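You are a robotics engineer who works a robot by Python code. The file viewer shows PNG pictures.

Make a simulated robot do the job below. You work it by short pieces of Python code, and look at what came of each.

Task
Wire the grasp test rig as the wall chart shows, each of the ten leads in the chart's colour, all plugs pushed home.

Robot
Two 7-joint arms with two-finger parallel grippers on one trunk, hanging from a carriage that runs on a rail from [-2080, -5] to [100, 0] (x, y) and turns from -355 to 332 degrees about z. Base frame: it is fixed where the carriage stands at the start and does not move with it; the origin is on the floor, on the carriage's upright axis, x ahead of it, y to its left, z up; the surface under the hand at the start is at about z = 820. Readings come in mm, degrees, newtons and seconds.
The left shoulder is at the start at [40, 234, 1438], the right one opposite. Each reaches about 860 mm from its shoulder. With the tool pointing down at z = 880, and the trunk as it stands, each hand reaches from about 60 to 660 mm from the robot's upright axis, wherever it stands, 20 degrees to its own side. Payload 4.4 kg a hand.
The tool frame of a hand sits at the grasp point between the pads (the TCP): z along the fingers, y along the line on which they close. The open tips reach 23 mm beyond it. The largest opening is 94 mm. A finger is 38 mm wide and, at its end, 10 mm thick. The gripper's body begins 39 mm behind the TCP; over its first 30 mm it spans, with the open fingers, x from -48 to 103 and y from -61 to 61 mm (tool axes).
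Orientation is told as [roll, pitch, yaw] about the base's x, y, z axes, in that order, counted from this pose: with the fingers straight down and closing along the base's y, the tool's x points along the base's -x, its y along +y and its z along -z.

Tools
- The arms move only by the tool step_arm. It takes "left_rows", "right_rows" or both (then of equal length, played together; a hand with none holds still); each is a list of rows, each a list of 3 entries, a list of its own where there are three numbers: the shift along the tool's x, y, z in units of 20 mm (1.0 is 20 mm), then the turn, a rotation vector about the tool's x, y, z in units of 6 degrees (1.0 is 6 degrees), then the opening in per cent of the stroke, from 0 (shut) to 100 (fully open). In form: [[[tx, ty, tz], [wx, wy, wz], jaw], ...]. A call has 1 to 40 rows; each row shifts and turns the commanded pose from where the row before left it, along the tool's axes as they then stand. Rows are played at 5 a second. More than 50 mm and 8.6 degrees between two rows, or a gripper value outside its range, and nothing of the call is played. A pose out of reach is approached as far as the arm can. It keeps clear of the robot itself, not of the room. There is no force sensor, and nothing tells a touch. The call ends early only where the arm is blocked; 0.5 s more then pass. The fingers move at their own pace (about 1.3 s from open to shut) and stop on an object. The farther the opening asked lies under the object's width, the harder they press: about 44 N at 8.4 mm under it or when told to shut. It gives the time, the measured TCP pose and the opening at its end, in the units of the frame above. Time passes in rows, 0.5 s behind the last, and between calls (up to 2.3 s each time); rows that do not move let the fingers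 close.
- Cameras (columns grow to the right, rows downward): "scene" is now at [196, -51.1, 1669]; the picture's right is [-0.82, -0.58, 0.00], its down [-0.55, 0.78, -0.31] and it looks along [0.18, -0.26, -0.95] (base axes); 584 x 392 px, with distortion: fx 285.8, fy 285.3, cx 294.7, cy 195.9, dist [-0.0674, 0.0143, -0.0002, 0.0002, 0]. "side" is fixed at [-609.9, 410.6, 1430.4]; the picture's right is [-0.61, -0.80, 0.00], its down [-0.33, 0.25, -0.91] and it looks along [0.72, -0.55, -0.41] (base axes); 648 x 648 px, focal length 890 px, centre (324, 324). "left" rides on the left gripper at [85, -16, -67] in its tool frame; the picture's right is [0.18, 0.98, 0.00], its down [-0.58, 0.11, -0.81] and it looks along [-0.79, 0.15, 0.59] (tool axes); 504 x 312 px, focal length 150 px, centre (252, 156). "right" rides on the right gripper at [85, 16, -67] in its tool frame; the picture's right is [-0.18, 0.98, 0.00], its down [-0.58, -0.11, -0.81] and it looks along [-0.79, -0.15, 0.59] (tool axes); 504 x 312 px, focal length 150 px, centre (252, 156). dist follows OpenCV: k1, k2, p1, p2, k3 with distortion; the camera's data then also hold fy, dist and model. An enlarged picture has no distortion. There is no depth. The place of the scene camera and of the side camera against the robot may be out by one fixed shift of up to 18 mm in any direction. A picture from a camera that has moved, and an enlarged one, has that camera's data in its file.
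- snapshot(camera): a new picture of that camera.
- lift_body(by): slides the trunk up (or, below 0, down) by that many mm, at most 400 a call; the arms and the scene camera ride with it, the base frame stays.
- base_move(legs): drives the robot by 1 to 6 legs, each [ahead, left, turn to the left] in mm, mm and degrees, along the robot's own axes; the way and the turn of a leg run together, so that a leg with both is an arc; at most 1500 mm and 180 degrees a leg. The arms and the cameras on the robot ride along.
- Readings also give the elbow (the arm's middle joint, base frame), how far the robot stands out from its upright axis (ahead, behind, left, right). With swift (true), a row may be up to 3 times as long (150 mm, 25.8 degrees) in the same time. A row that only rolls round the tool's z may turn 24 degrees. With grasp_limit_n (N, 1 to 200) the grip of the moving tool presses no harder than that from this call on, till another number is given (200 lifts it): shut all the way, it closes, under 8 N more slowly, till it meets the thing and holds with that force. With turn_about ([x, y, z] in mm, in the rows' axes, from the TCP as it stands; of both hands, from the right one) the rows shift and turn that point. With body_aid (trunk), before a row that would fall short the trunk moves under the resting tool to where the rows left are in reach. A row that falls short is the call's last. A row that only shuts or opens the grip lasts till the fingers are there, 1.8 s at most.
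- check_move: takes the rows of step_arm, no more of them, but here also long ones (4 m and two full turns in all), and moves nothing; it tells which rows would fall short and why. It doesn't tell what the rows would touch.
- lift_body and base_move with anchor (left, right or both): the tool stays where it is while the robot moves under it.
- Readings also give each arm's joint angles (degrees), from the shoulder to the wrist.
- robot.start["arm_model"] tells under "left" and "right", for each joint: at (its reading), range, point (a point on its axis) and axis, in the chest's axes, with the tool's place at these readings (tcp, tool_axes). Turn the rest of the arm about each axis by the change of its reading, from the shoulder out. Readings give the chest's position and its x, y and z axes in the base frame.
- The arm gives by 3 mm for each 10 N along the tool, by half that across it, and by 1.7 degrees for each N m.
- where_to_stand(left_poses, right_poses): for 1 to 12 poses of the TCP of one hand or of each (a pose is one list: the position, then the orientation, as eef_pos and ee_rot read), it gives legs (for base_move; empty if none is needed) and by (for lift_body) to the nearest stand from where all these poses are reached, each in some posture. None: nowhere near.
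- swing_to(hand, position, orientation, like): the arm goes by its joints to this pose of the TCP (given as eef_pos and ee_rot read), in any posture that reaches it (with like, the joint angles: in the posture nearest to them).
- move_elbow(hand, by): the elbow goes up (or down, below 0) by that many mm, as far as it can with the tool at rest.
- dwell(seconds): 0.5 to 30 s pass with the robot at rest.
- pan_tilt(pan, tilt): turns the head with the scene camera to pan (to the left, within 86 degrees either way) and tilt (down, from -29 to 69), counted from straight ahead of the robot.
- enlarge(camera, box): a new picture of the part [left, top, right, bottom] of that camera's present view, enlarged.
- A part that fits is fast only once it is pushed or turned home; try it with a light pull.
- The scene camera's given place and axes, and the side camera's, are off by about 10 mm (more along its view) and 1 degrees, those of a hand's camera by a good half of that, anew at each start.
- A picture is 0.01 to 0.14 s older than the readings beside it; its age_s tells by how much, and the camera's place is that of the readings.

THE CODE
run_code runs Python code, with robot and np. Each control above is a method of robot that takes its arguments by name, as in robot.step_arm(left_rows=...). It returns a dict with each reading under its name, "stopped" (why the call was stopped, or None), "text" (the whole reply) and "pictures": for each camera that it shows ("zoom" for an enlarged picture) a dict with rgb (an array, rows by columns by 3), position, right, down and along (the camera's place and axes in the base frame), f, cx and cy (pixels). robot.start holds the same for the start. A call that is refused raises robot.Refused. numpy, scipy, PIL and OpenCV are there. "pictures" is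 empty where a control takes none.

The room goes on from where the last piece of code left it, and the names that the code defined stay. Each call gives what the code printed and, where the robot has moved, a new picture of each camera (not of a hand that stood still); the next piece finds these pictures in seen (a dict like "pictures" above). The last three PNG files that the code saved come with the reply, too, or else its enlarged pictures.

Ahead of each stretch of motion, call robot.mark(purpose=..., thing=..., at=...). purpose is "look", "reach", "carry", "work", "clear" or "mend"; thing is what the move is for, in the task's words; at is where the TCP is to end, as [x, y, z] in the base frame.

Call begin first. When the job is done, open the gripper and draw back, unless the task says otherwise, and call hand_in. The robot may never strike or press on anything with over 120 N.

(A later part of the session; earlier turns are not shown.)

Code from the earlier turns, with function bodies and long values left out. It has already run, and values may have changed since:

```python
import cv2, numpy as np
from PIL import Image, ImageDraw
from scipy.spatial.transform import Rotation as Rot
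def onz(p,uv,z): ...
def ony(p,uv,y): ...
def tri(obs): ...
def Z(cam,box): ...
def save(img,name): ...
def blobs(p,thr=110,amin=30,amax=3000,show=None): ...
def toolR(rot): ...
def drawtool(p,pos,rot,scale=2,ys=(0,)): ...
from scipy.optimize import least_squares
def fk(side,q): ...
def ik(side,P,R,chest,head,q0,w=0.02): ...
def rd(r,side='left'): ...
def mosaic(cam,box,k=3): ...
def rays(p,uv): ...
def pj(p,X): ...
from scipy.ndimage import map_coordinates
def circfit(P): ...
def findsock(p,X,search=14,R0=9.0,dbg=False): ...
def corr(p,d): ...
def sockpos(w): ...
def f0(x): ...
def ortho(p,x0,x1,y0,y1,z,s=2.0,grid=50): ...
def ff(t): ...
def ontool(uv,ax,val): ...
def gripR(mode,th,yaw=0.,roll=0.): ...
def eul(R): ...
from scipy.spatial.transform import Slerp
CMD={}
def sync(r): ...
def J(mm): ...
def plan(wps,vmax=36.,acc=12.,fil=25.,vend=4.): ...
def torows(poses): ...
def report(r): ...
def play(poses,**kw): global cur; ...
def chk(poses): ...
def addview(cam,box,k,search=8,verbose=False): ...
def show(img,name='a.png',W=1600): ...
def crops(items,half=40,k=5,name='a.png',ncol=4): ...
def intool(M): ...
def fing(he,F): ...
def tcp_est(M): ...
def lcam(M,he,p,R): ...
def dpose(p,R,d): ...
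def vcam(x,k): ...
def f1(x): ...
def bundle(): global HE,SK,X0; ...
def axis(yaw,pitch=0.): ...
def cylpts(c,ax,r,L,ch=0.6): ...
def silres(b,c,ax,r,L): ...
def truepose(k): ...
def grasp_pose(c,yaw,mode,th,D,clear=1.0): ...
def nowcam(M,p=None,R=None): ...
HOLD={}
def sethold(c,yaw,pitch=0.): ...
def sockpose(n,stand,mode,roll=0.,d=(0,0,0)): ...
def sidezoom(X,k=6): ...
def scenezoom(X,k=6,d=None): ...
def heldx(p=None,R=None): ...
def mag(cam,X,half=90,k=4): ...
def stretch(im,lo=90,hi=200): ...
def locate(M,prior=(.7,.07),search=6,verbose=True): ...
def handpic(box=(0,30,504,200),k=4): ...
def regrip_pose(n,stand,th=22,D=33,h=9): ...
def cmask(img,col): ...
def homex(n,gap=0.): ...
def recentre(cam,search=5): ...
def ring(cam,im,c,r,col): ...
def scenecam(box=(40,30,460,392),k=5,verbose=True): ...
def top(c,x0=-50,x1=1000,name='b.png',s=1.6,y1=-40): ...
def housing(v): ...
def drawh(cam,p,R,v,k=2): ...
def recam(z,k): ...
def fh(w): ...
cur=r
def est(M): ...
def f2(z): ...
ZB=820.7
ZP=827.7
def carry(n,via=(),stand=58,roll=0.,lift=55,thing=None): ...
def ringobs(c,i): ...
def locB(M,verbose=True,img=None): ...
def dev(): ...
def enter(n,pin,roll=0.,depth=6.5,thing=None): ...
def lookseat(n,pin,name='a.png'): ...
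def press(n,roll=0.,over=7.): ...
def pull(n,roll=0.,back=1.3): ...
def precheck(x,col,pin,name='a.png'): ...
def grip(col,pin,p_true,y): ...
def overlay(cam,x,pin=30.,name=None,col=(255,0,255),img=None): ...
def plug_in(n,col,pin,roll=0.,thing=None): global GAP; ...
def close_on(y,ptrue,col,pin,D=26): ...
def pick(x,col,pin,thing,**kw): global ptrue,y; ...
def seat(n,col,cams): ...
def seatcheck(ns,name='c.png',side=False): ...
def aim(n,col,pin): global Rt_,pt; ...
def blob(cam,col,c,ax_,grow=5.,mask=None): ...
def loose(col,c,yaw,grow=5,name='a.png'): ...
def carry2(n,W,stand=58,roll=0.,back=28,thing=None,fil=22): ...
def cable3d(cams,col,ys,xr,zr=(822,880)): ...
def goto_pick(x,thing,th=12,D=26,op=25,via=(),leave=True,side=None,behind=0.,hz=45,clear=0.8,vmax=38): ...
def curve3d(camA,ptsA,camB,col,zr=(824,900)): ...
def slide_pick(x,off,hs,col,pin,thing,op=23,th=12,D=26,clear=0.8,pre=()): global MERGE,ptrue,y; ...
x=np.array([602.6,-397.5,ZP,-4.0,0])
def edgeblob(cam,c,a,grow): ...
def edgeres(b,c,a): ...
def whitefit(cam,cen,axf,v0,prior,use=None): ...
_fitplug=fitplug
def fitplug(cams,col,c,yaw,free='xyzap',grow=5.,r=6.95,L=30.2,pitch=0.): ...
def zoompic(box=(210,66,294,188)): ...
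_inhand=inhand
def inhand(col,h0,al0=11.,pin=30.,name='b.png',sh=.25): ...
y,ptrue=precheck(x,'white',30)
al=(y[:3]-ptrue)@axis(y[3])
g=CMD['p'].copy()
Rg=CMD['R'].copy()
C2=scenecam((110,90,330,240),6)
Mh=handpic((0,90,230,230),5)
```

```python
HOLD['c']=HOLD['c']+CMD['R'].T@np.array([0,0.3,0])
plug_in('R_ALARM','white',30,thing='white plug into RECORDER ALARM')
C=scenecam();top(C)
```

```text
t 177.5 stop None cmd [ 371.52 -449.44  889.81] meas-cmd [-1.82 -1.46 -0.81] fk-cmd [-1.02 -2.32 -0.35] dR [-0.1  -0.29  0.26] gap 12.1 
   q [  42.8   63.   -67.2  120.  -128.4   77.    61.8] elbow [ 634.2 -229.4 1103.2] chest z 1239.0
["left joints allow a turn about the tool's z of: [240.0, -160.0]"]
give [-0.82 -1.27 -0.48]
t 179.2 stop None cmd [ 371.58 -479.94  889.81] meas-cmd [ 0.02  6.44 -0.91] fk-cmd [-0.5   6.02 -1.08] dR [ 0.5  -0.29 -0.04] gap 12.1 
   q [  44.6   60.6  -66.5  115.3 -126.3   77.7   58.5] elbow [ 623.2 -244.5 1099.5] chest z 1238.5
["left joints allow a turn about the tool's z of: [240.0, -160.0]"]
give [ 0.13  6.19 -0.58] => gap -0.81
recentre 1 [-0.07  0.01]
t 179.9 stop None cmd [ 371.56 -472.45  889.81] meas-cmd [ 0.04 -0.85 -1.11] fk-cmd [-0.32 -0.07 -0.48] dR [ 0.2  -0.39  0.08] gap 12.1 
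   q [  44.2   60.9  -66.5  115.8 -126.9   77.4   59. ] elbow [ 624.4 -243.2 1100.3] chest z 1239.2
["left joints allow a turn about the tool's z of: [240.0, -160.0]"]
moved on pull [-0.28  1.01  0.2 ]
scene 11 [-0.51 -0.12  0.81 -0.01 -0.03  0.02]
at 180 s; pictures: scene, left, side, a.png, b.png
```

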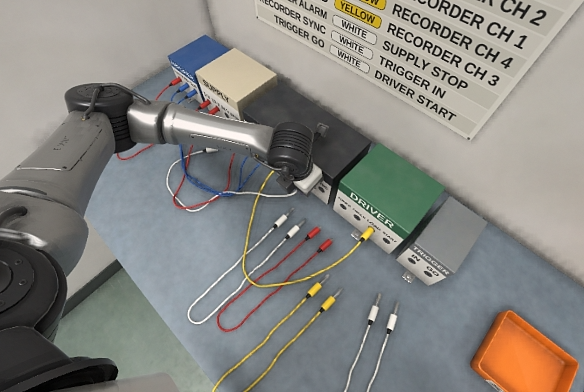

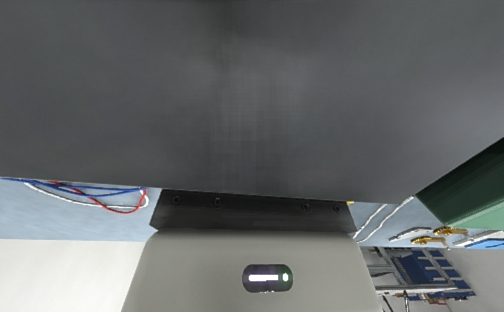

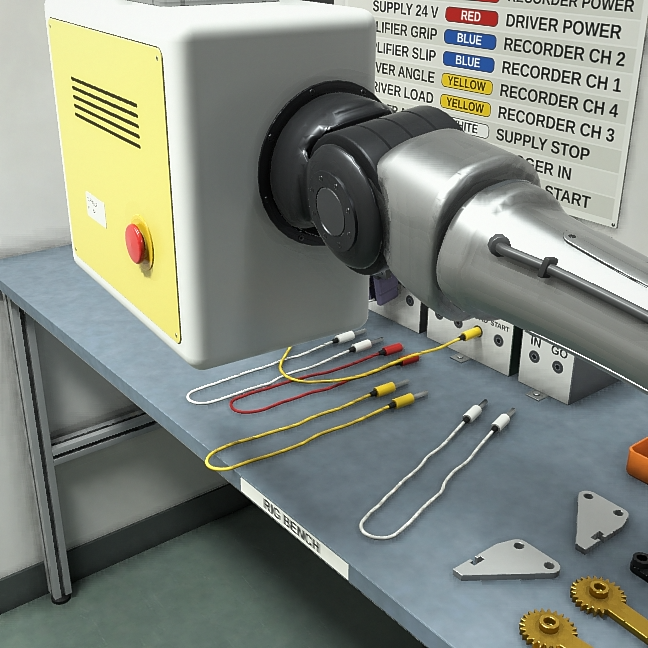

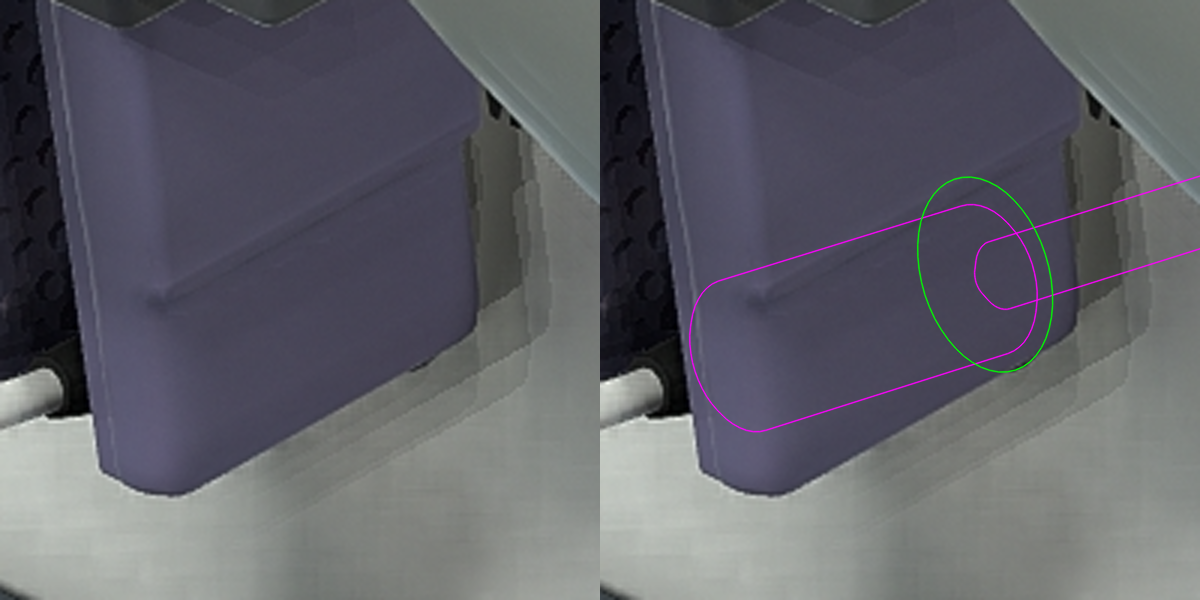

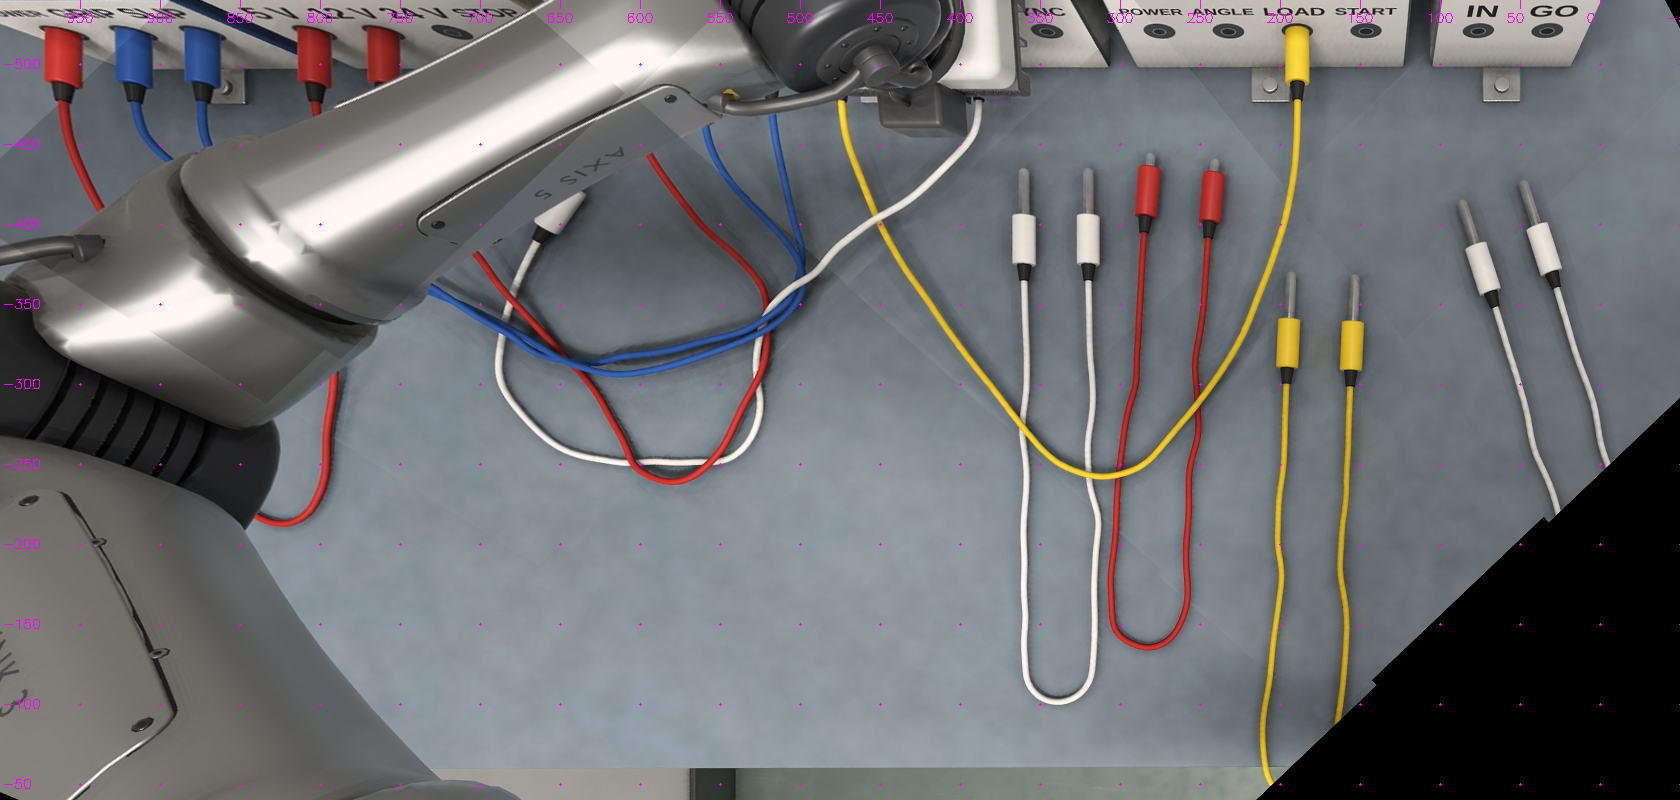

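```python
import inspect
C=scenecam();top(C)
s=robot.snapshot(camera='side');Image.fromarray(s['pictures']['side']['rgb']).save('a.png')
show(C['rgb'],'c.png',1700)
```

```text
scene 11 [-0.53 -0.13  0.8  -0.01 -0.03  0.02]
at 180 s; pictures: b.png, a.png, c.png
```

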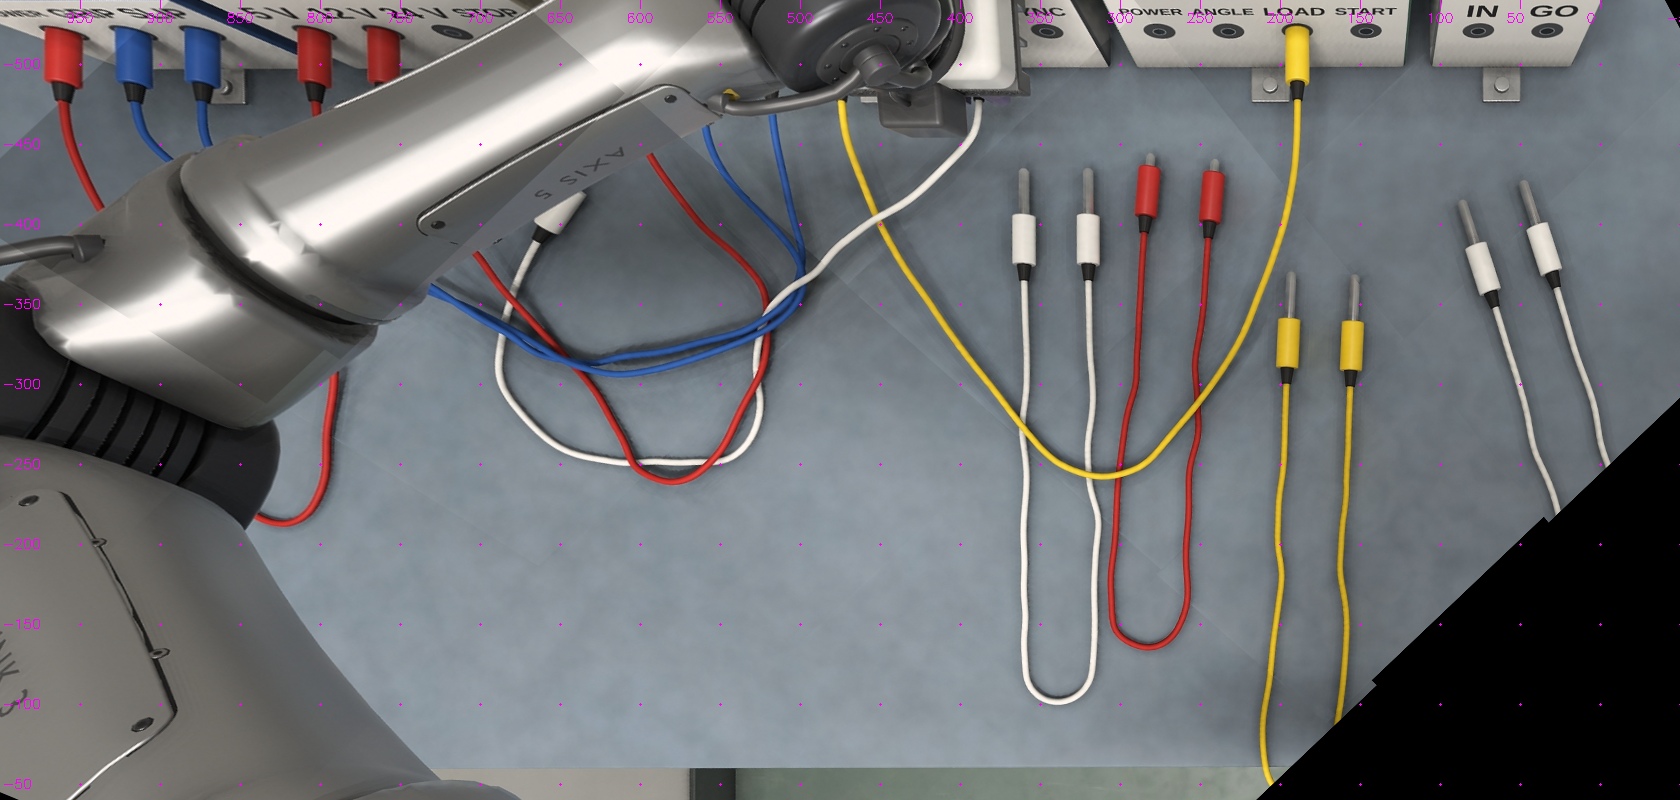

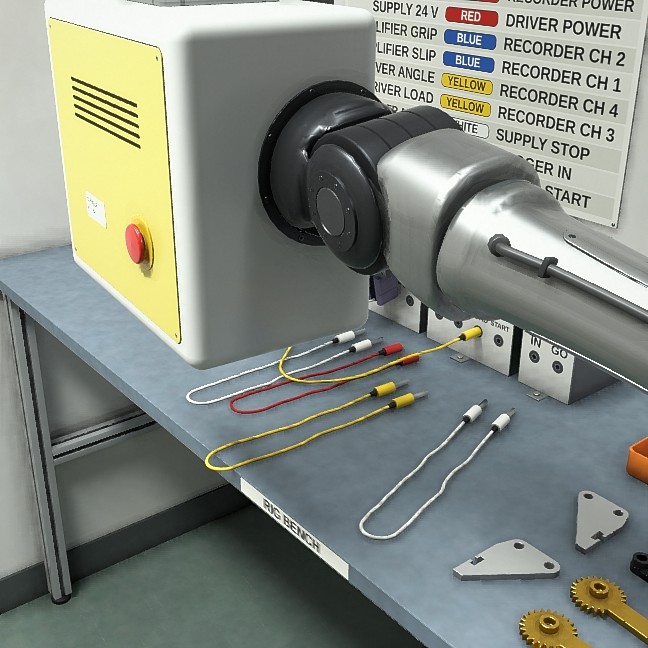

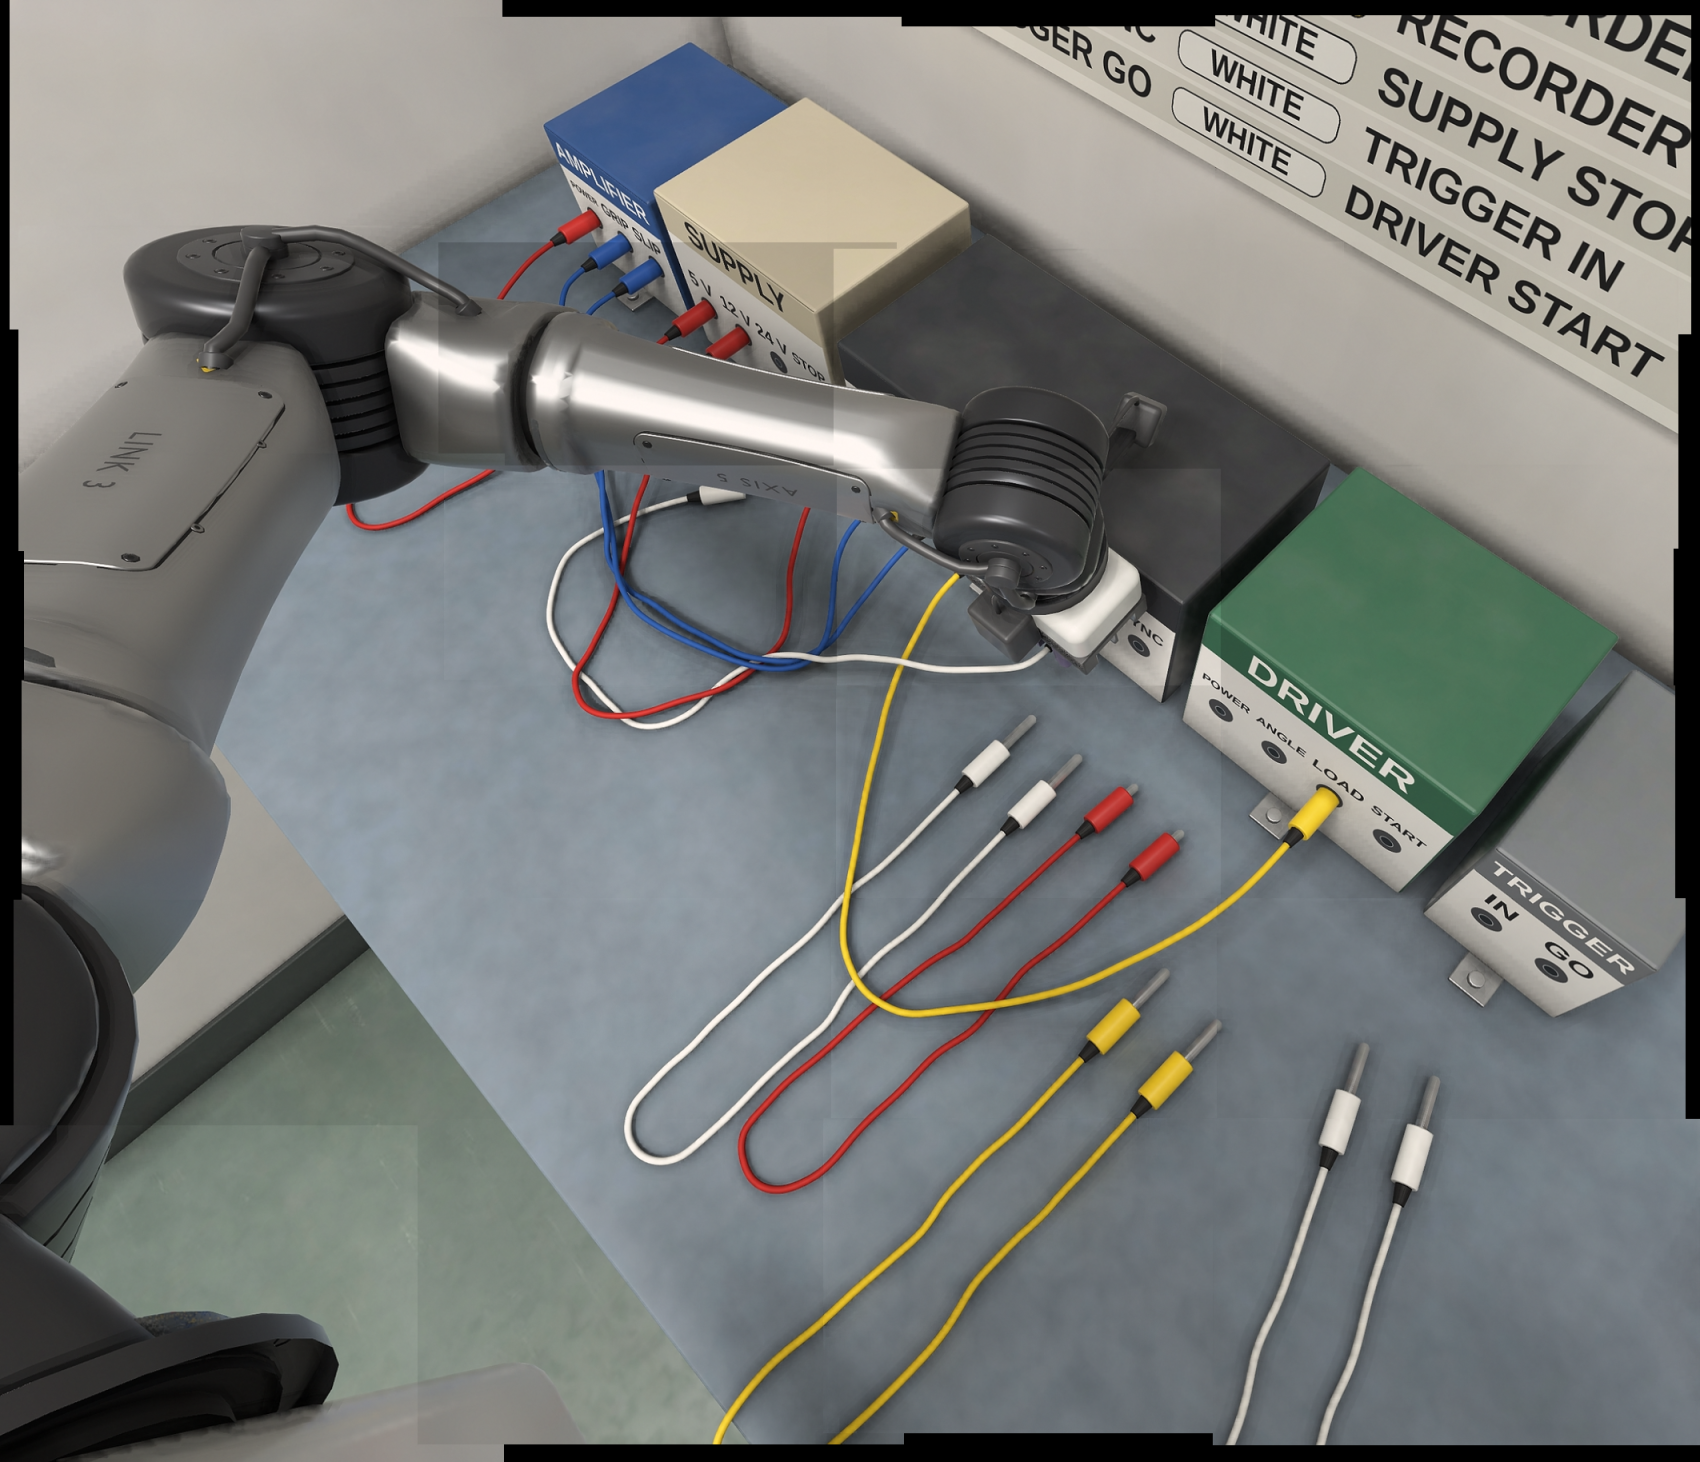

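```python
z=scenezoom(np.r_[648,-408,ZP],d=C['d']);m=mag(z,np.r_[655,-400,ZP],110,3);show(m['rgb'],'a.png')
M=handpic((0,0,504,312),3);show(M['rgb'],'b.png',1600)
print(C['position'],cur['text'] if 'text' in cur else '')
```

```text
[ 147.69 -221.53 1456.83] time_s: 179.9
left_eef_pos: [371.6, -473.3, 888.7]
left_ee_rot: [-0.4, 11.8, 90.1]
left_finger_gap: 12.1
left_joint angles: [44.2, 60.9, -66.5, 115.8, -126.9, 77.4, 59.0]
left_elbow: [624.4, -243.2, 1100.3]
right_eef_pos: [-378.6, -313.7, 968.8]
right_ee_rot: [0.0, 0.0, -95.1]
right_finger_gap: 94.1
right_joint angles: [8.1, 83.5, -23.1, 122.3, 76.4, -81.0, 35.0]
right_elbow: [-510.9, -21.9, 1190.3]
left joints allow a turn about the tool's z of: [240.0, -160.0]
trunk travel left (down, up): [-375.0, 395.0]
robot x, y, heading: [93.6, 0.9, -95.4]
stands out: [543.0, 94.0, 626.0, 679.0]
chest position: [96.9, 1.0, 1239.2]
chest axes: [[-0.09, -0.9959, -0.0003], [0.9959, -0.09, 0.0001], [-0.0001, -0.0003, 1.0]]
head pan, tilt: [49.9, 61.9]
at 180 s; pictures: a.png, b.png
```

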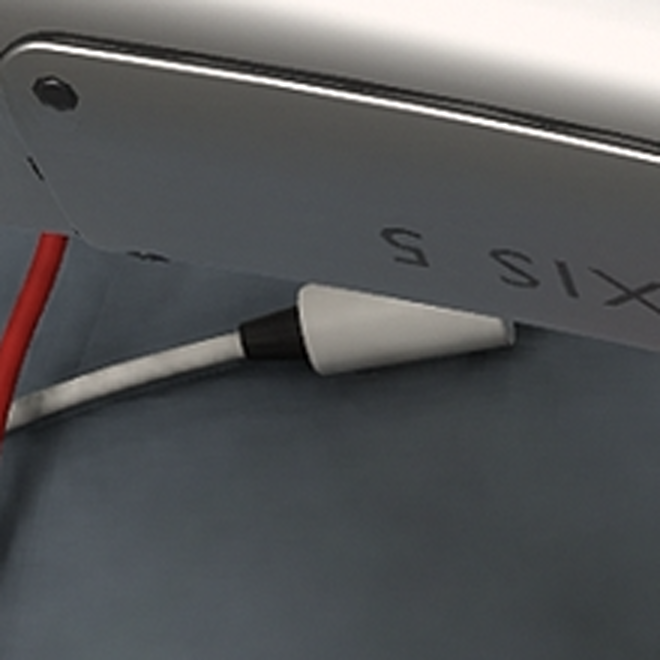

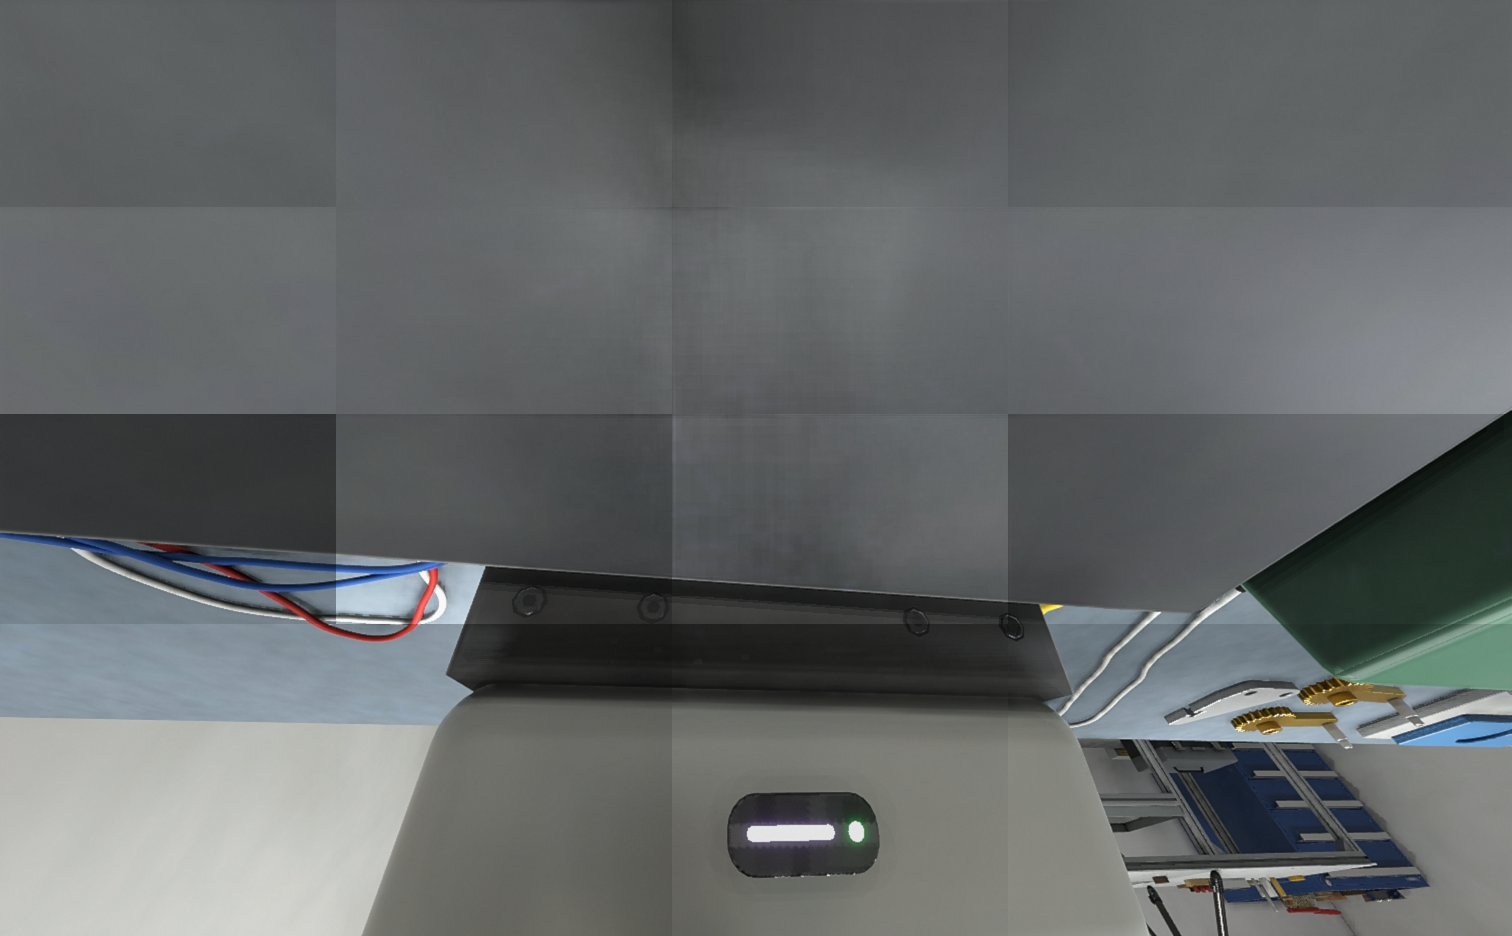

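```python
def hit(c,uv,z):
    d=rays(c,[uv])[0];return c['position']+d*((z-c['position'][2])/d[2])
for uv in [(241,341),(302,330),(150,368),(60,398)]: print(uv,hit(m,uv,ZP))
a_,b_=hit(m,(317,375),ZP),hit(m,(512,345),ZP);print(a_,b_,np.degrees(np.arctan2((b_-a_)[0],-(b_-a_)[1])))
v,e=whitefit(z,lambda v:np.r_[v[:2],ZP],lambda v:axis(v[2]),np.r_[648,-408,-38.],lambda v:[]);print(v,e)
xw=np.r_[v[:2],ZP,v[2],0];overlay(m,xw,30,'a.png')
```

```text
(241, 341) [ 664.02 -389.13  827.7 ]
(302, 330) [ 658.76 -396.95  827.7 ]
(150, 368) [ 670.21 -376.24  827.7 ]
(60, 398) [ 675.79 -363.19  827.7 ]
[ 650.19 -393.15  827.7 ] [ 632.58 -417.5   827.7 ] -35.87584084905176
[ 649.04 -409.86  -36.78] [0.38, 83]
at 180 s; pictures: a.png
```

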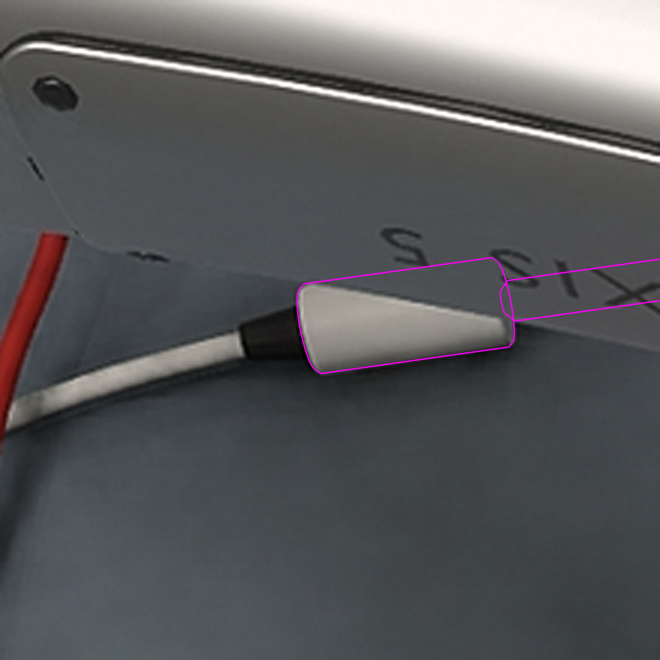

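```python
def hover_pick(x,thing,th=12,D=26,op=25,via=(),hz=55,clear=0.8,off=(0,0),vmax=38):
    "let go of the seated plug, rise, and go above the next plug"
    g,Rg=grasp_pose(x[:3],x[3],'B',th,D,clear);p0,R0=CMD['p'].copy(),CMD['R'].copy()
    CMD['jaw']=J(22);pre=[(p0,R0,J(22))];up=-R0[:,2]
    W=[(p0+up*30+[0,8,0],R0,J(22),14),(p0+up*42+[0,62,0],R0,J(op),28)]
    sl=Slerp([0,1],Rot.from_matrix([R0,Rg]))
    for v in via:
        v=np.array(v,float);d1,d2=np.linalg.norm((v-p0)[:2]),np.linalg.norm((v-g)[:2]);W+=[(v,sl(d1/(d1+d2)).as_matrix(),J(op))]
    W+=[(g+[off[0],off[1],hz+18],Rg,J(op)),(g+[off[0],off[1],hz],Rg,J(op),10)]
    ps=pre+plan(W,fil=22,vend=3,vmax=vmax)
    t=robot.check_move(left_rows=torows(ps+[(g,Rg,J(op))]))['text']
    assert 'every row is in reach' in t,t
    robot.mark(purpose='reach',thing=thing,at=g.round().tolist());play(ps)
hover_pick(xw,'white lead, plug for SUPPLY STOP',th=15,via=[(520,-398,935)])
M=handpic((0,0,504,230),3);c=nowcam(M,CMD['p']+dev());o=overlay(c,xw,30);show(o,'a.png',1600)
C=scenecam();top(C)
seatcheck(['R_ALARM','R_2','R_1','R_3'])
```

```text
t 184.1 stop None cmd [ 655.62 -401.05  903.63] meas-cmd [-1.62 -0.45 -0.33] fk-cmd [ 0.62 -0.4  -1.36] dR [-0.37 -0.33  0.31] gap 25.2 
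   q [ 35.3  95.4 -70.3 100.2 -82.6  41.3 -31.3] elbow [ 703.   -98.7 1246.1] chest z 1235.6
["left joints allow a turn about the tool's z of: [140.0, -200.0]"]
scene 16 [-0.56 -0.17  0.79 -0.01 -0.03  0.01]
{'R_ALARM': [(-0.69, 0.79)], 'R_2': [(-0.64, 0.11)], 'R_1': [(-0.6, 0.11)], 'R_3': [(0.05, 0.65)]}
at 184 s; pictures: scene, left, side, a.png, b.png, c.png
```

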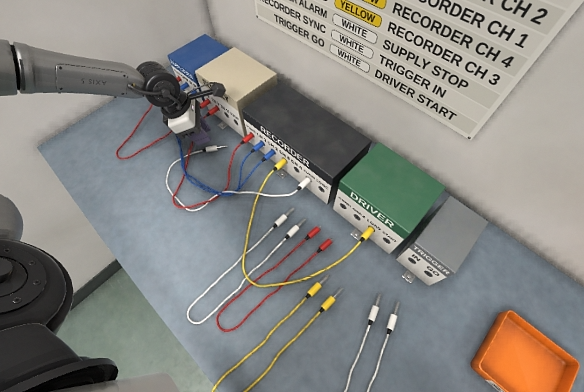

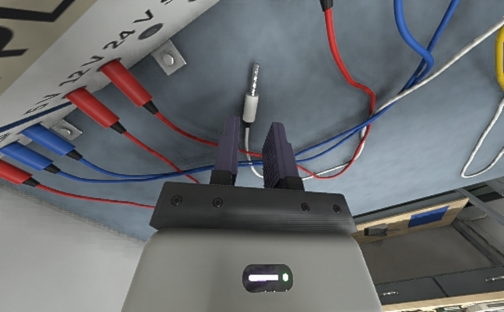

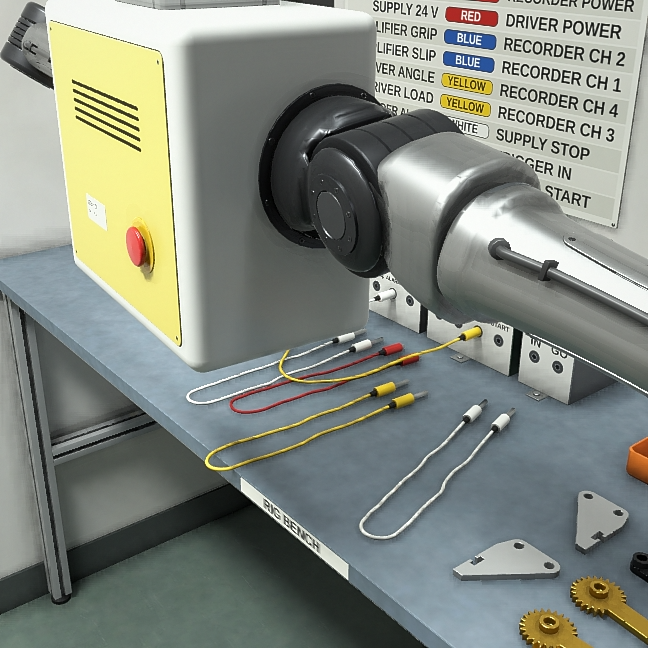

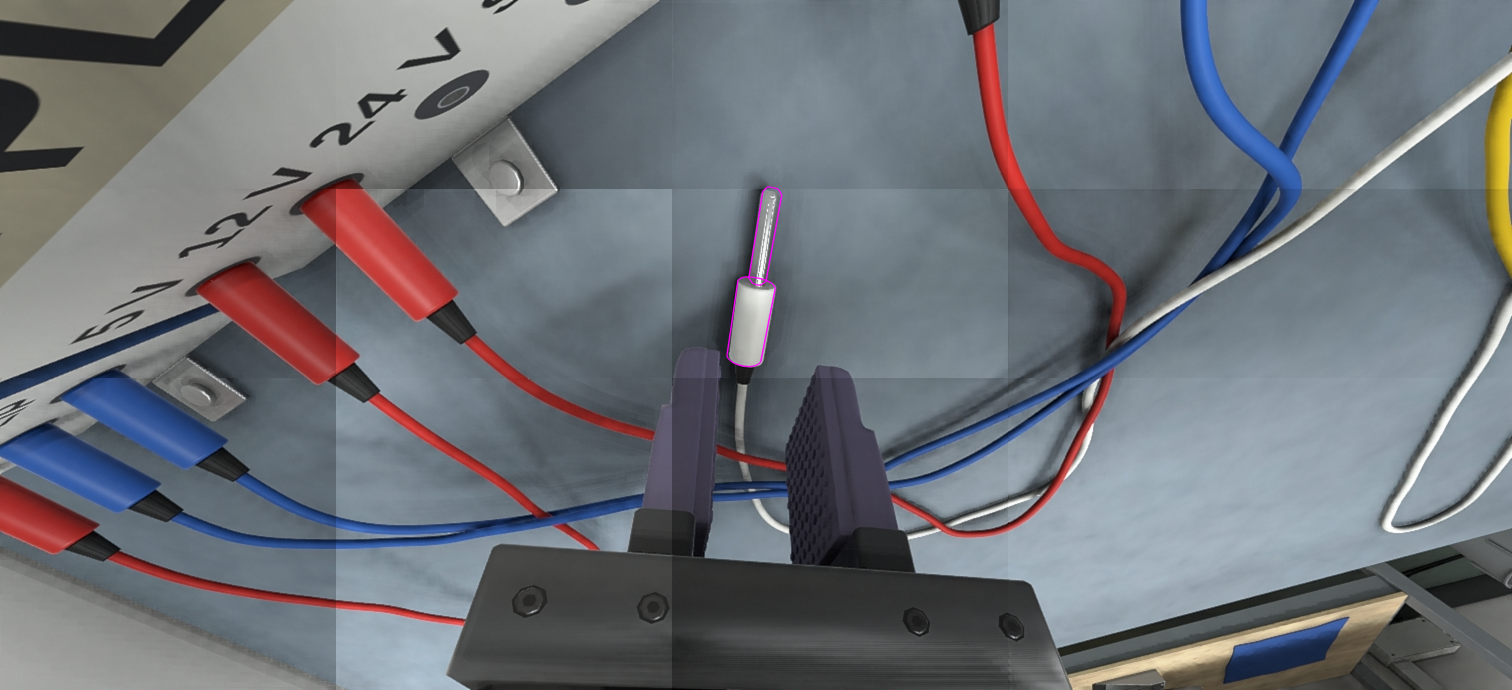

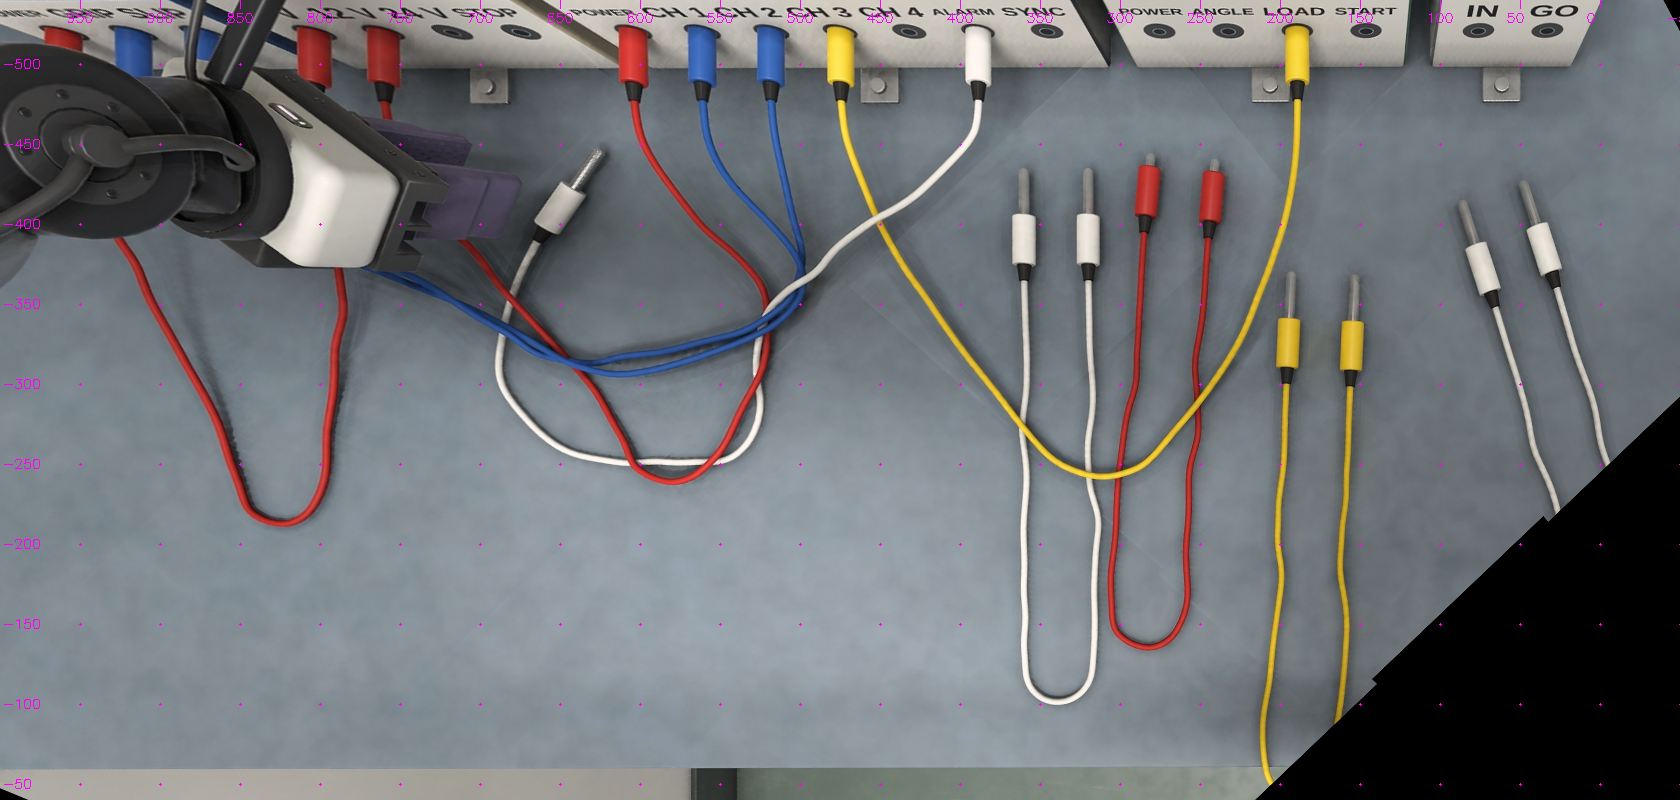

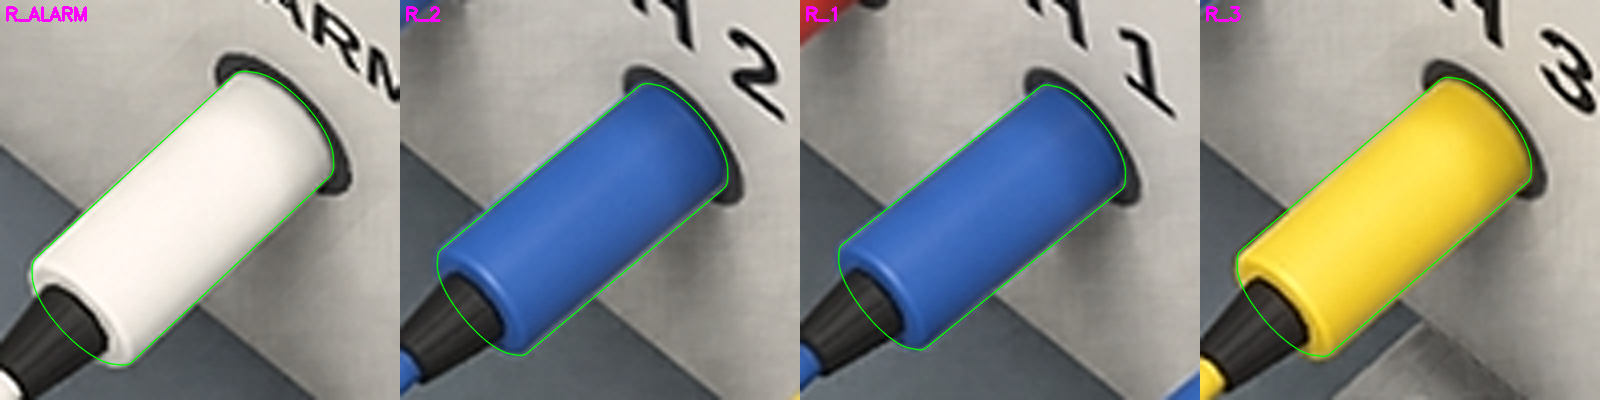

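```python
curve3d(c,[(490,358),(530,391),(570,411),(610,425),(645,434),(730,452),(770,463)],C,'red')
curve3d(c,[(730,488),(770,487),(620,502)],C,'blue')
g,Rg=grasp_pose(xw[:3],xw[3],'B',15,26,.8)
for zz,th_ in ((23,10),(0,12),(-20,17)):
    print(zz,[(g+Rg@[sx,sy*(12.5+th_),zz]-[0,0,ZB]).round().tolist() for sx in (-19,19) for sy in (-1,1)])
```

```text
(490, 358) [[716.0, -452.0, 48.0], [716.0, -452.0, 50.0], [715.0, -452.0, 51.0]]
(530, 391) []
(570, 411) []
(610, 425) []
(645, 434) []
(730, 452) [[686.0, -358.0, 5.0], [685.0, -361.0, 10.0], [684.0, -362.0, 11.0], [684.0, -363.0, 13.0], [683.0, -364.0, 15.0], [683.0, -365.0, 16.0], [682.0, -366.0, 18.0], [681.0, -367.0, 19.0], [681.0, -369.0, 21.0], [680.0, -370.0, 23.0], [679.0, -371.0, 25.0], [679.0, -372.0, 26.0]]
(770, 463) [[672.0, -343.0, 6.0], [671.0, -345.0, 9.0], [671.0, -346.0, 10.0], [671.0, -347.0, 11.0], [670.0, -349.0, 14.0], [670.0, -350.0, 15.0]]
(730, 488) [[695.0, -341.0, 9.0]]
(770, 487) [[678.0, -332.0, 9.0]]
(620, 502) [[743.0, -364.0, 15.0]]
23 [[681.0, -405.0, 1.0], [645.0, -378.0, 1.0], [659.0, -434.0, 11.0], [623.0, -407.0, 11.0]]
0 [[686.0, -401.0, 23.0], [647.0, -372.0, 23.0], [664.0, -430.0, 33.0], [625.0, -401.0, 33.0]]
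-20 [[693.0, -400.0, 42.0], [646.0, -365.0, 42.0], [671.0, -429.0, 52.0], [624.0, -394.0, 52.0]]
at 184 s; pictures: none, as the robot has not moved
```

```python
def down_pick(x,col,pin,thing,th=12,D=26,clear=0.8,op=25,pre=()):
    global y,ptrue
    g,Rg=grasp_pose(x[:3],x[3],'B',th,D,clear)
    robot.mark(purpose='reach',thing=thing,at=g.round().tolist());play(plan(list(pre)+[(g,Rg,J(op),10)],fil=10,vend=3))
    y,ptrue=precheck(x,col,pin)
    t=CMD['R'].T@(y[:3]-ptrue);al=(y[:3]-ptrue)@axis(y[3])
    if abs(t[1])>3 or not(D-18<al<D-9) or ptrue[2]-ZP>23 or abs(y[3]-x[3])>5: print('NOT CLOSING',t,al);return False
    close_on(y,ptrue,col,pin,D);return True
down_pick(xw,'white',30,'white lead, plug for SUPPLY STOP',th=15)
```

```text
t 185.7 stop None cmd [ 655.62 -401.05  848.63] meas-cmd [-0.82  0.95  0.07] fk-cmd [ 0.99  0.51 -0.59] dR [-0.37 -0.33  0.31] gap 25.2 
   q [ 32.2  90.2 -72.6  95.1 -84.   36.3 -32.4] elbow [ 699.2 -118.9 1218.8] chest z 1235.6
["left joints allow a turn about the tool's z of: [140.0, -200.0]"]
plug seen at [ 649.05 -409.61  827.7   -36.92    0.  ] [0.23, 110] tool frame [ 5.73 -0.4  22.98] TCP z over plug 20.71
t 186.6 stop None cmd [ 655.62 -401.05  847.42] meas-cmd [-1.72  0.85  0.28] fk-cmd [ 1.11  0.55 -0.42] dR [-0.37 -0.33  0.31] gap 12.4 
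   q [ 32.2  90.1 -72.7  95.  -84.1  36.2 -32.4] elbow [ 698.2 -117.9 1219.1] chest z 1235.6
["left joints allow a turn about the tool's z of: [140.0, -200.0]"]
in hand: ahead, below, side [11.53 20.15  0.12] (expected below 20.17 ) fit [0.19, 62]
at 187 s; pictures: scene, left, side, a.png, b.png
```

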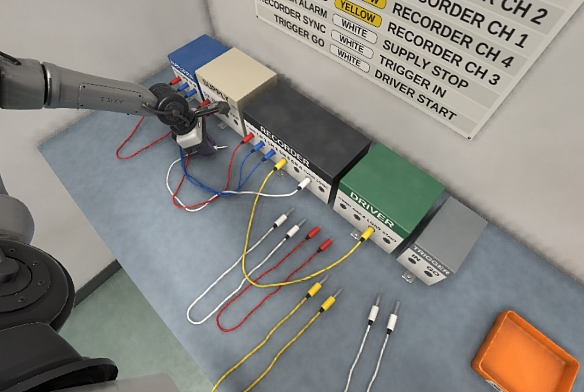

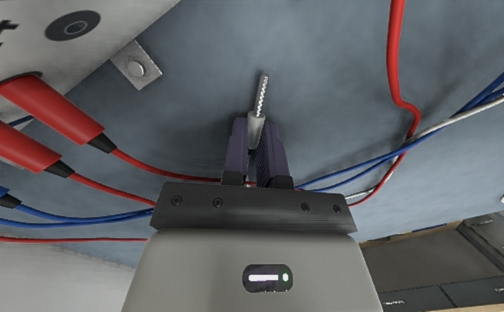

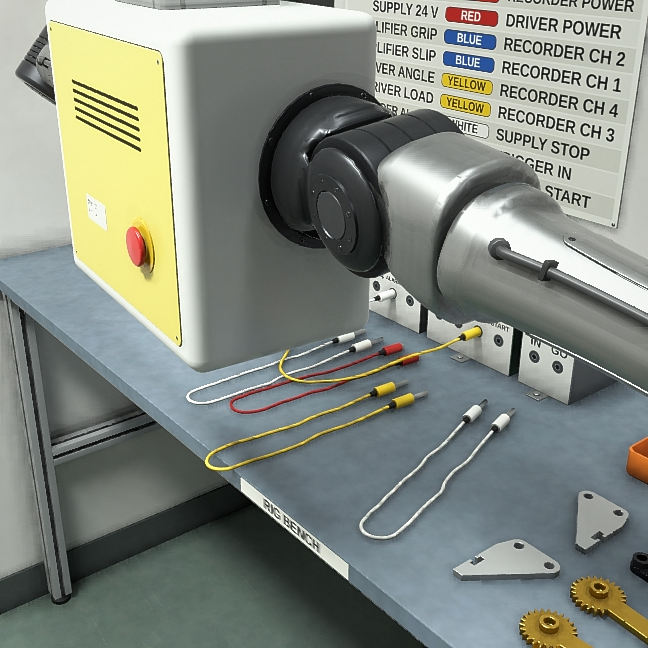

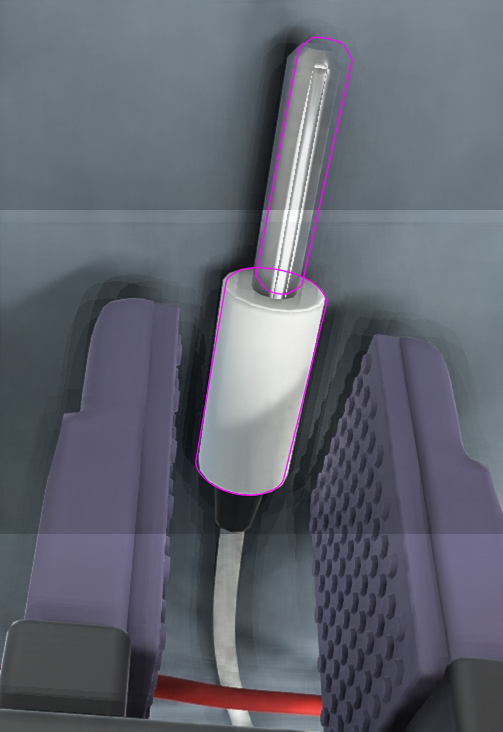

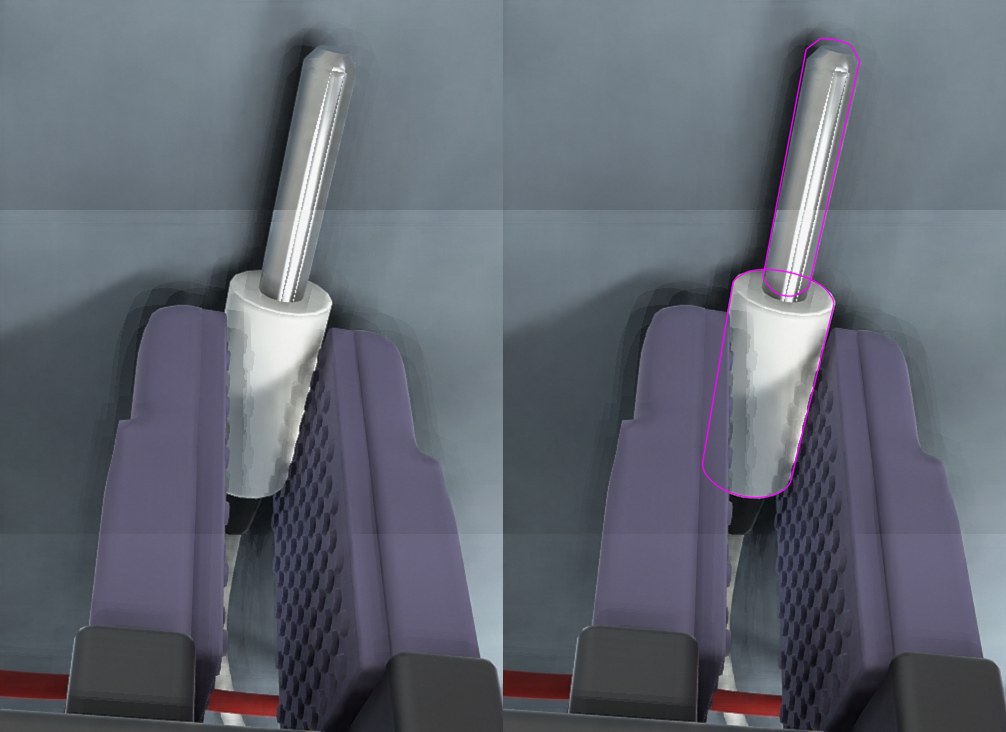

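```python
n='S_STOP';g=CMD['p'].copy();Rg=CMD['R'].copy()
carry2(n,[(g+[0,2,26],gripR('B',15,-30),14),((644,-394,895),gripR('B',15,-8),18)],back=10,thing='white lead, plug for SUPPLY STOP',fil=12)
aim(n,'white',30)
```

```text
t 189.7 stop None cmd [ 636.95 -414.17  890.85] meas-cmd [0.65 0.37 0.25] fk-cmd [ 1.77  0.45 -1.83] dR [-0.1  -0.29  0.48] gap 12.4 
   q [  33.5   92.6  -68.4  105.  -106.1   42.2   26.4] elbow [ 700.  -111.5 1234.4] chest z 1235.6
["left joints allow a turn about the tool's z of: [190.0, -140.0]"]
locB ['S_STOP'] ['R_PWR'] true-cmd [-0.24 -0.16 -0.37] [-0.04 -0.29  0.41] true-read [-0.9  -0.89  0.07] +- [0.13 0.07 0.45] res [ 0.2 -0.1 -0.4  0.1]
in hand: ahead, below, side [11.54 20.14  0.12] (expected below 20.15 ) fit [0.2, 59]
recentre 5 [-0.21  0.33]
at 190 s; pictures: scene, left, side, a.png, c.png
```

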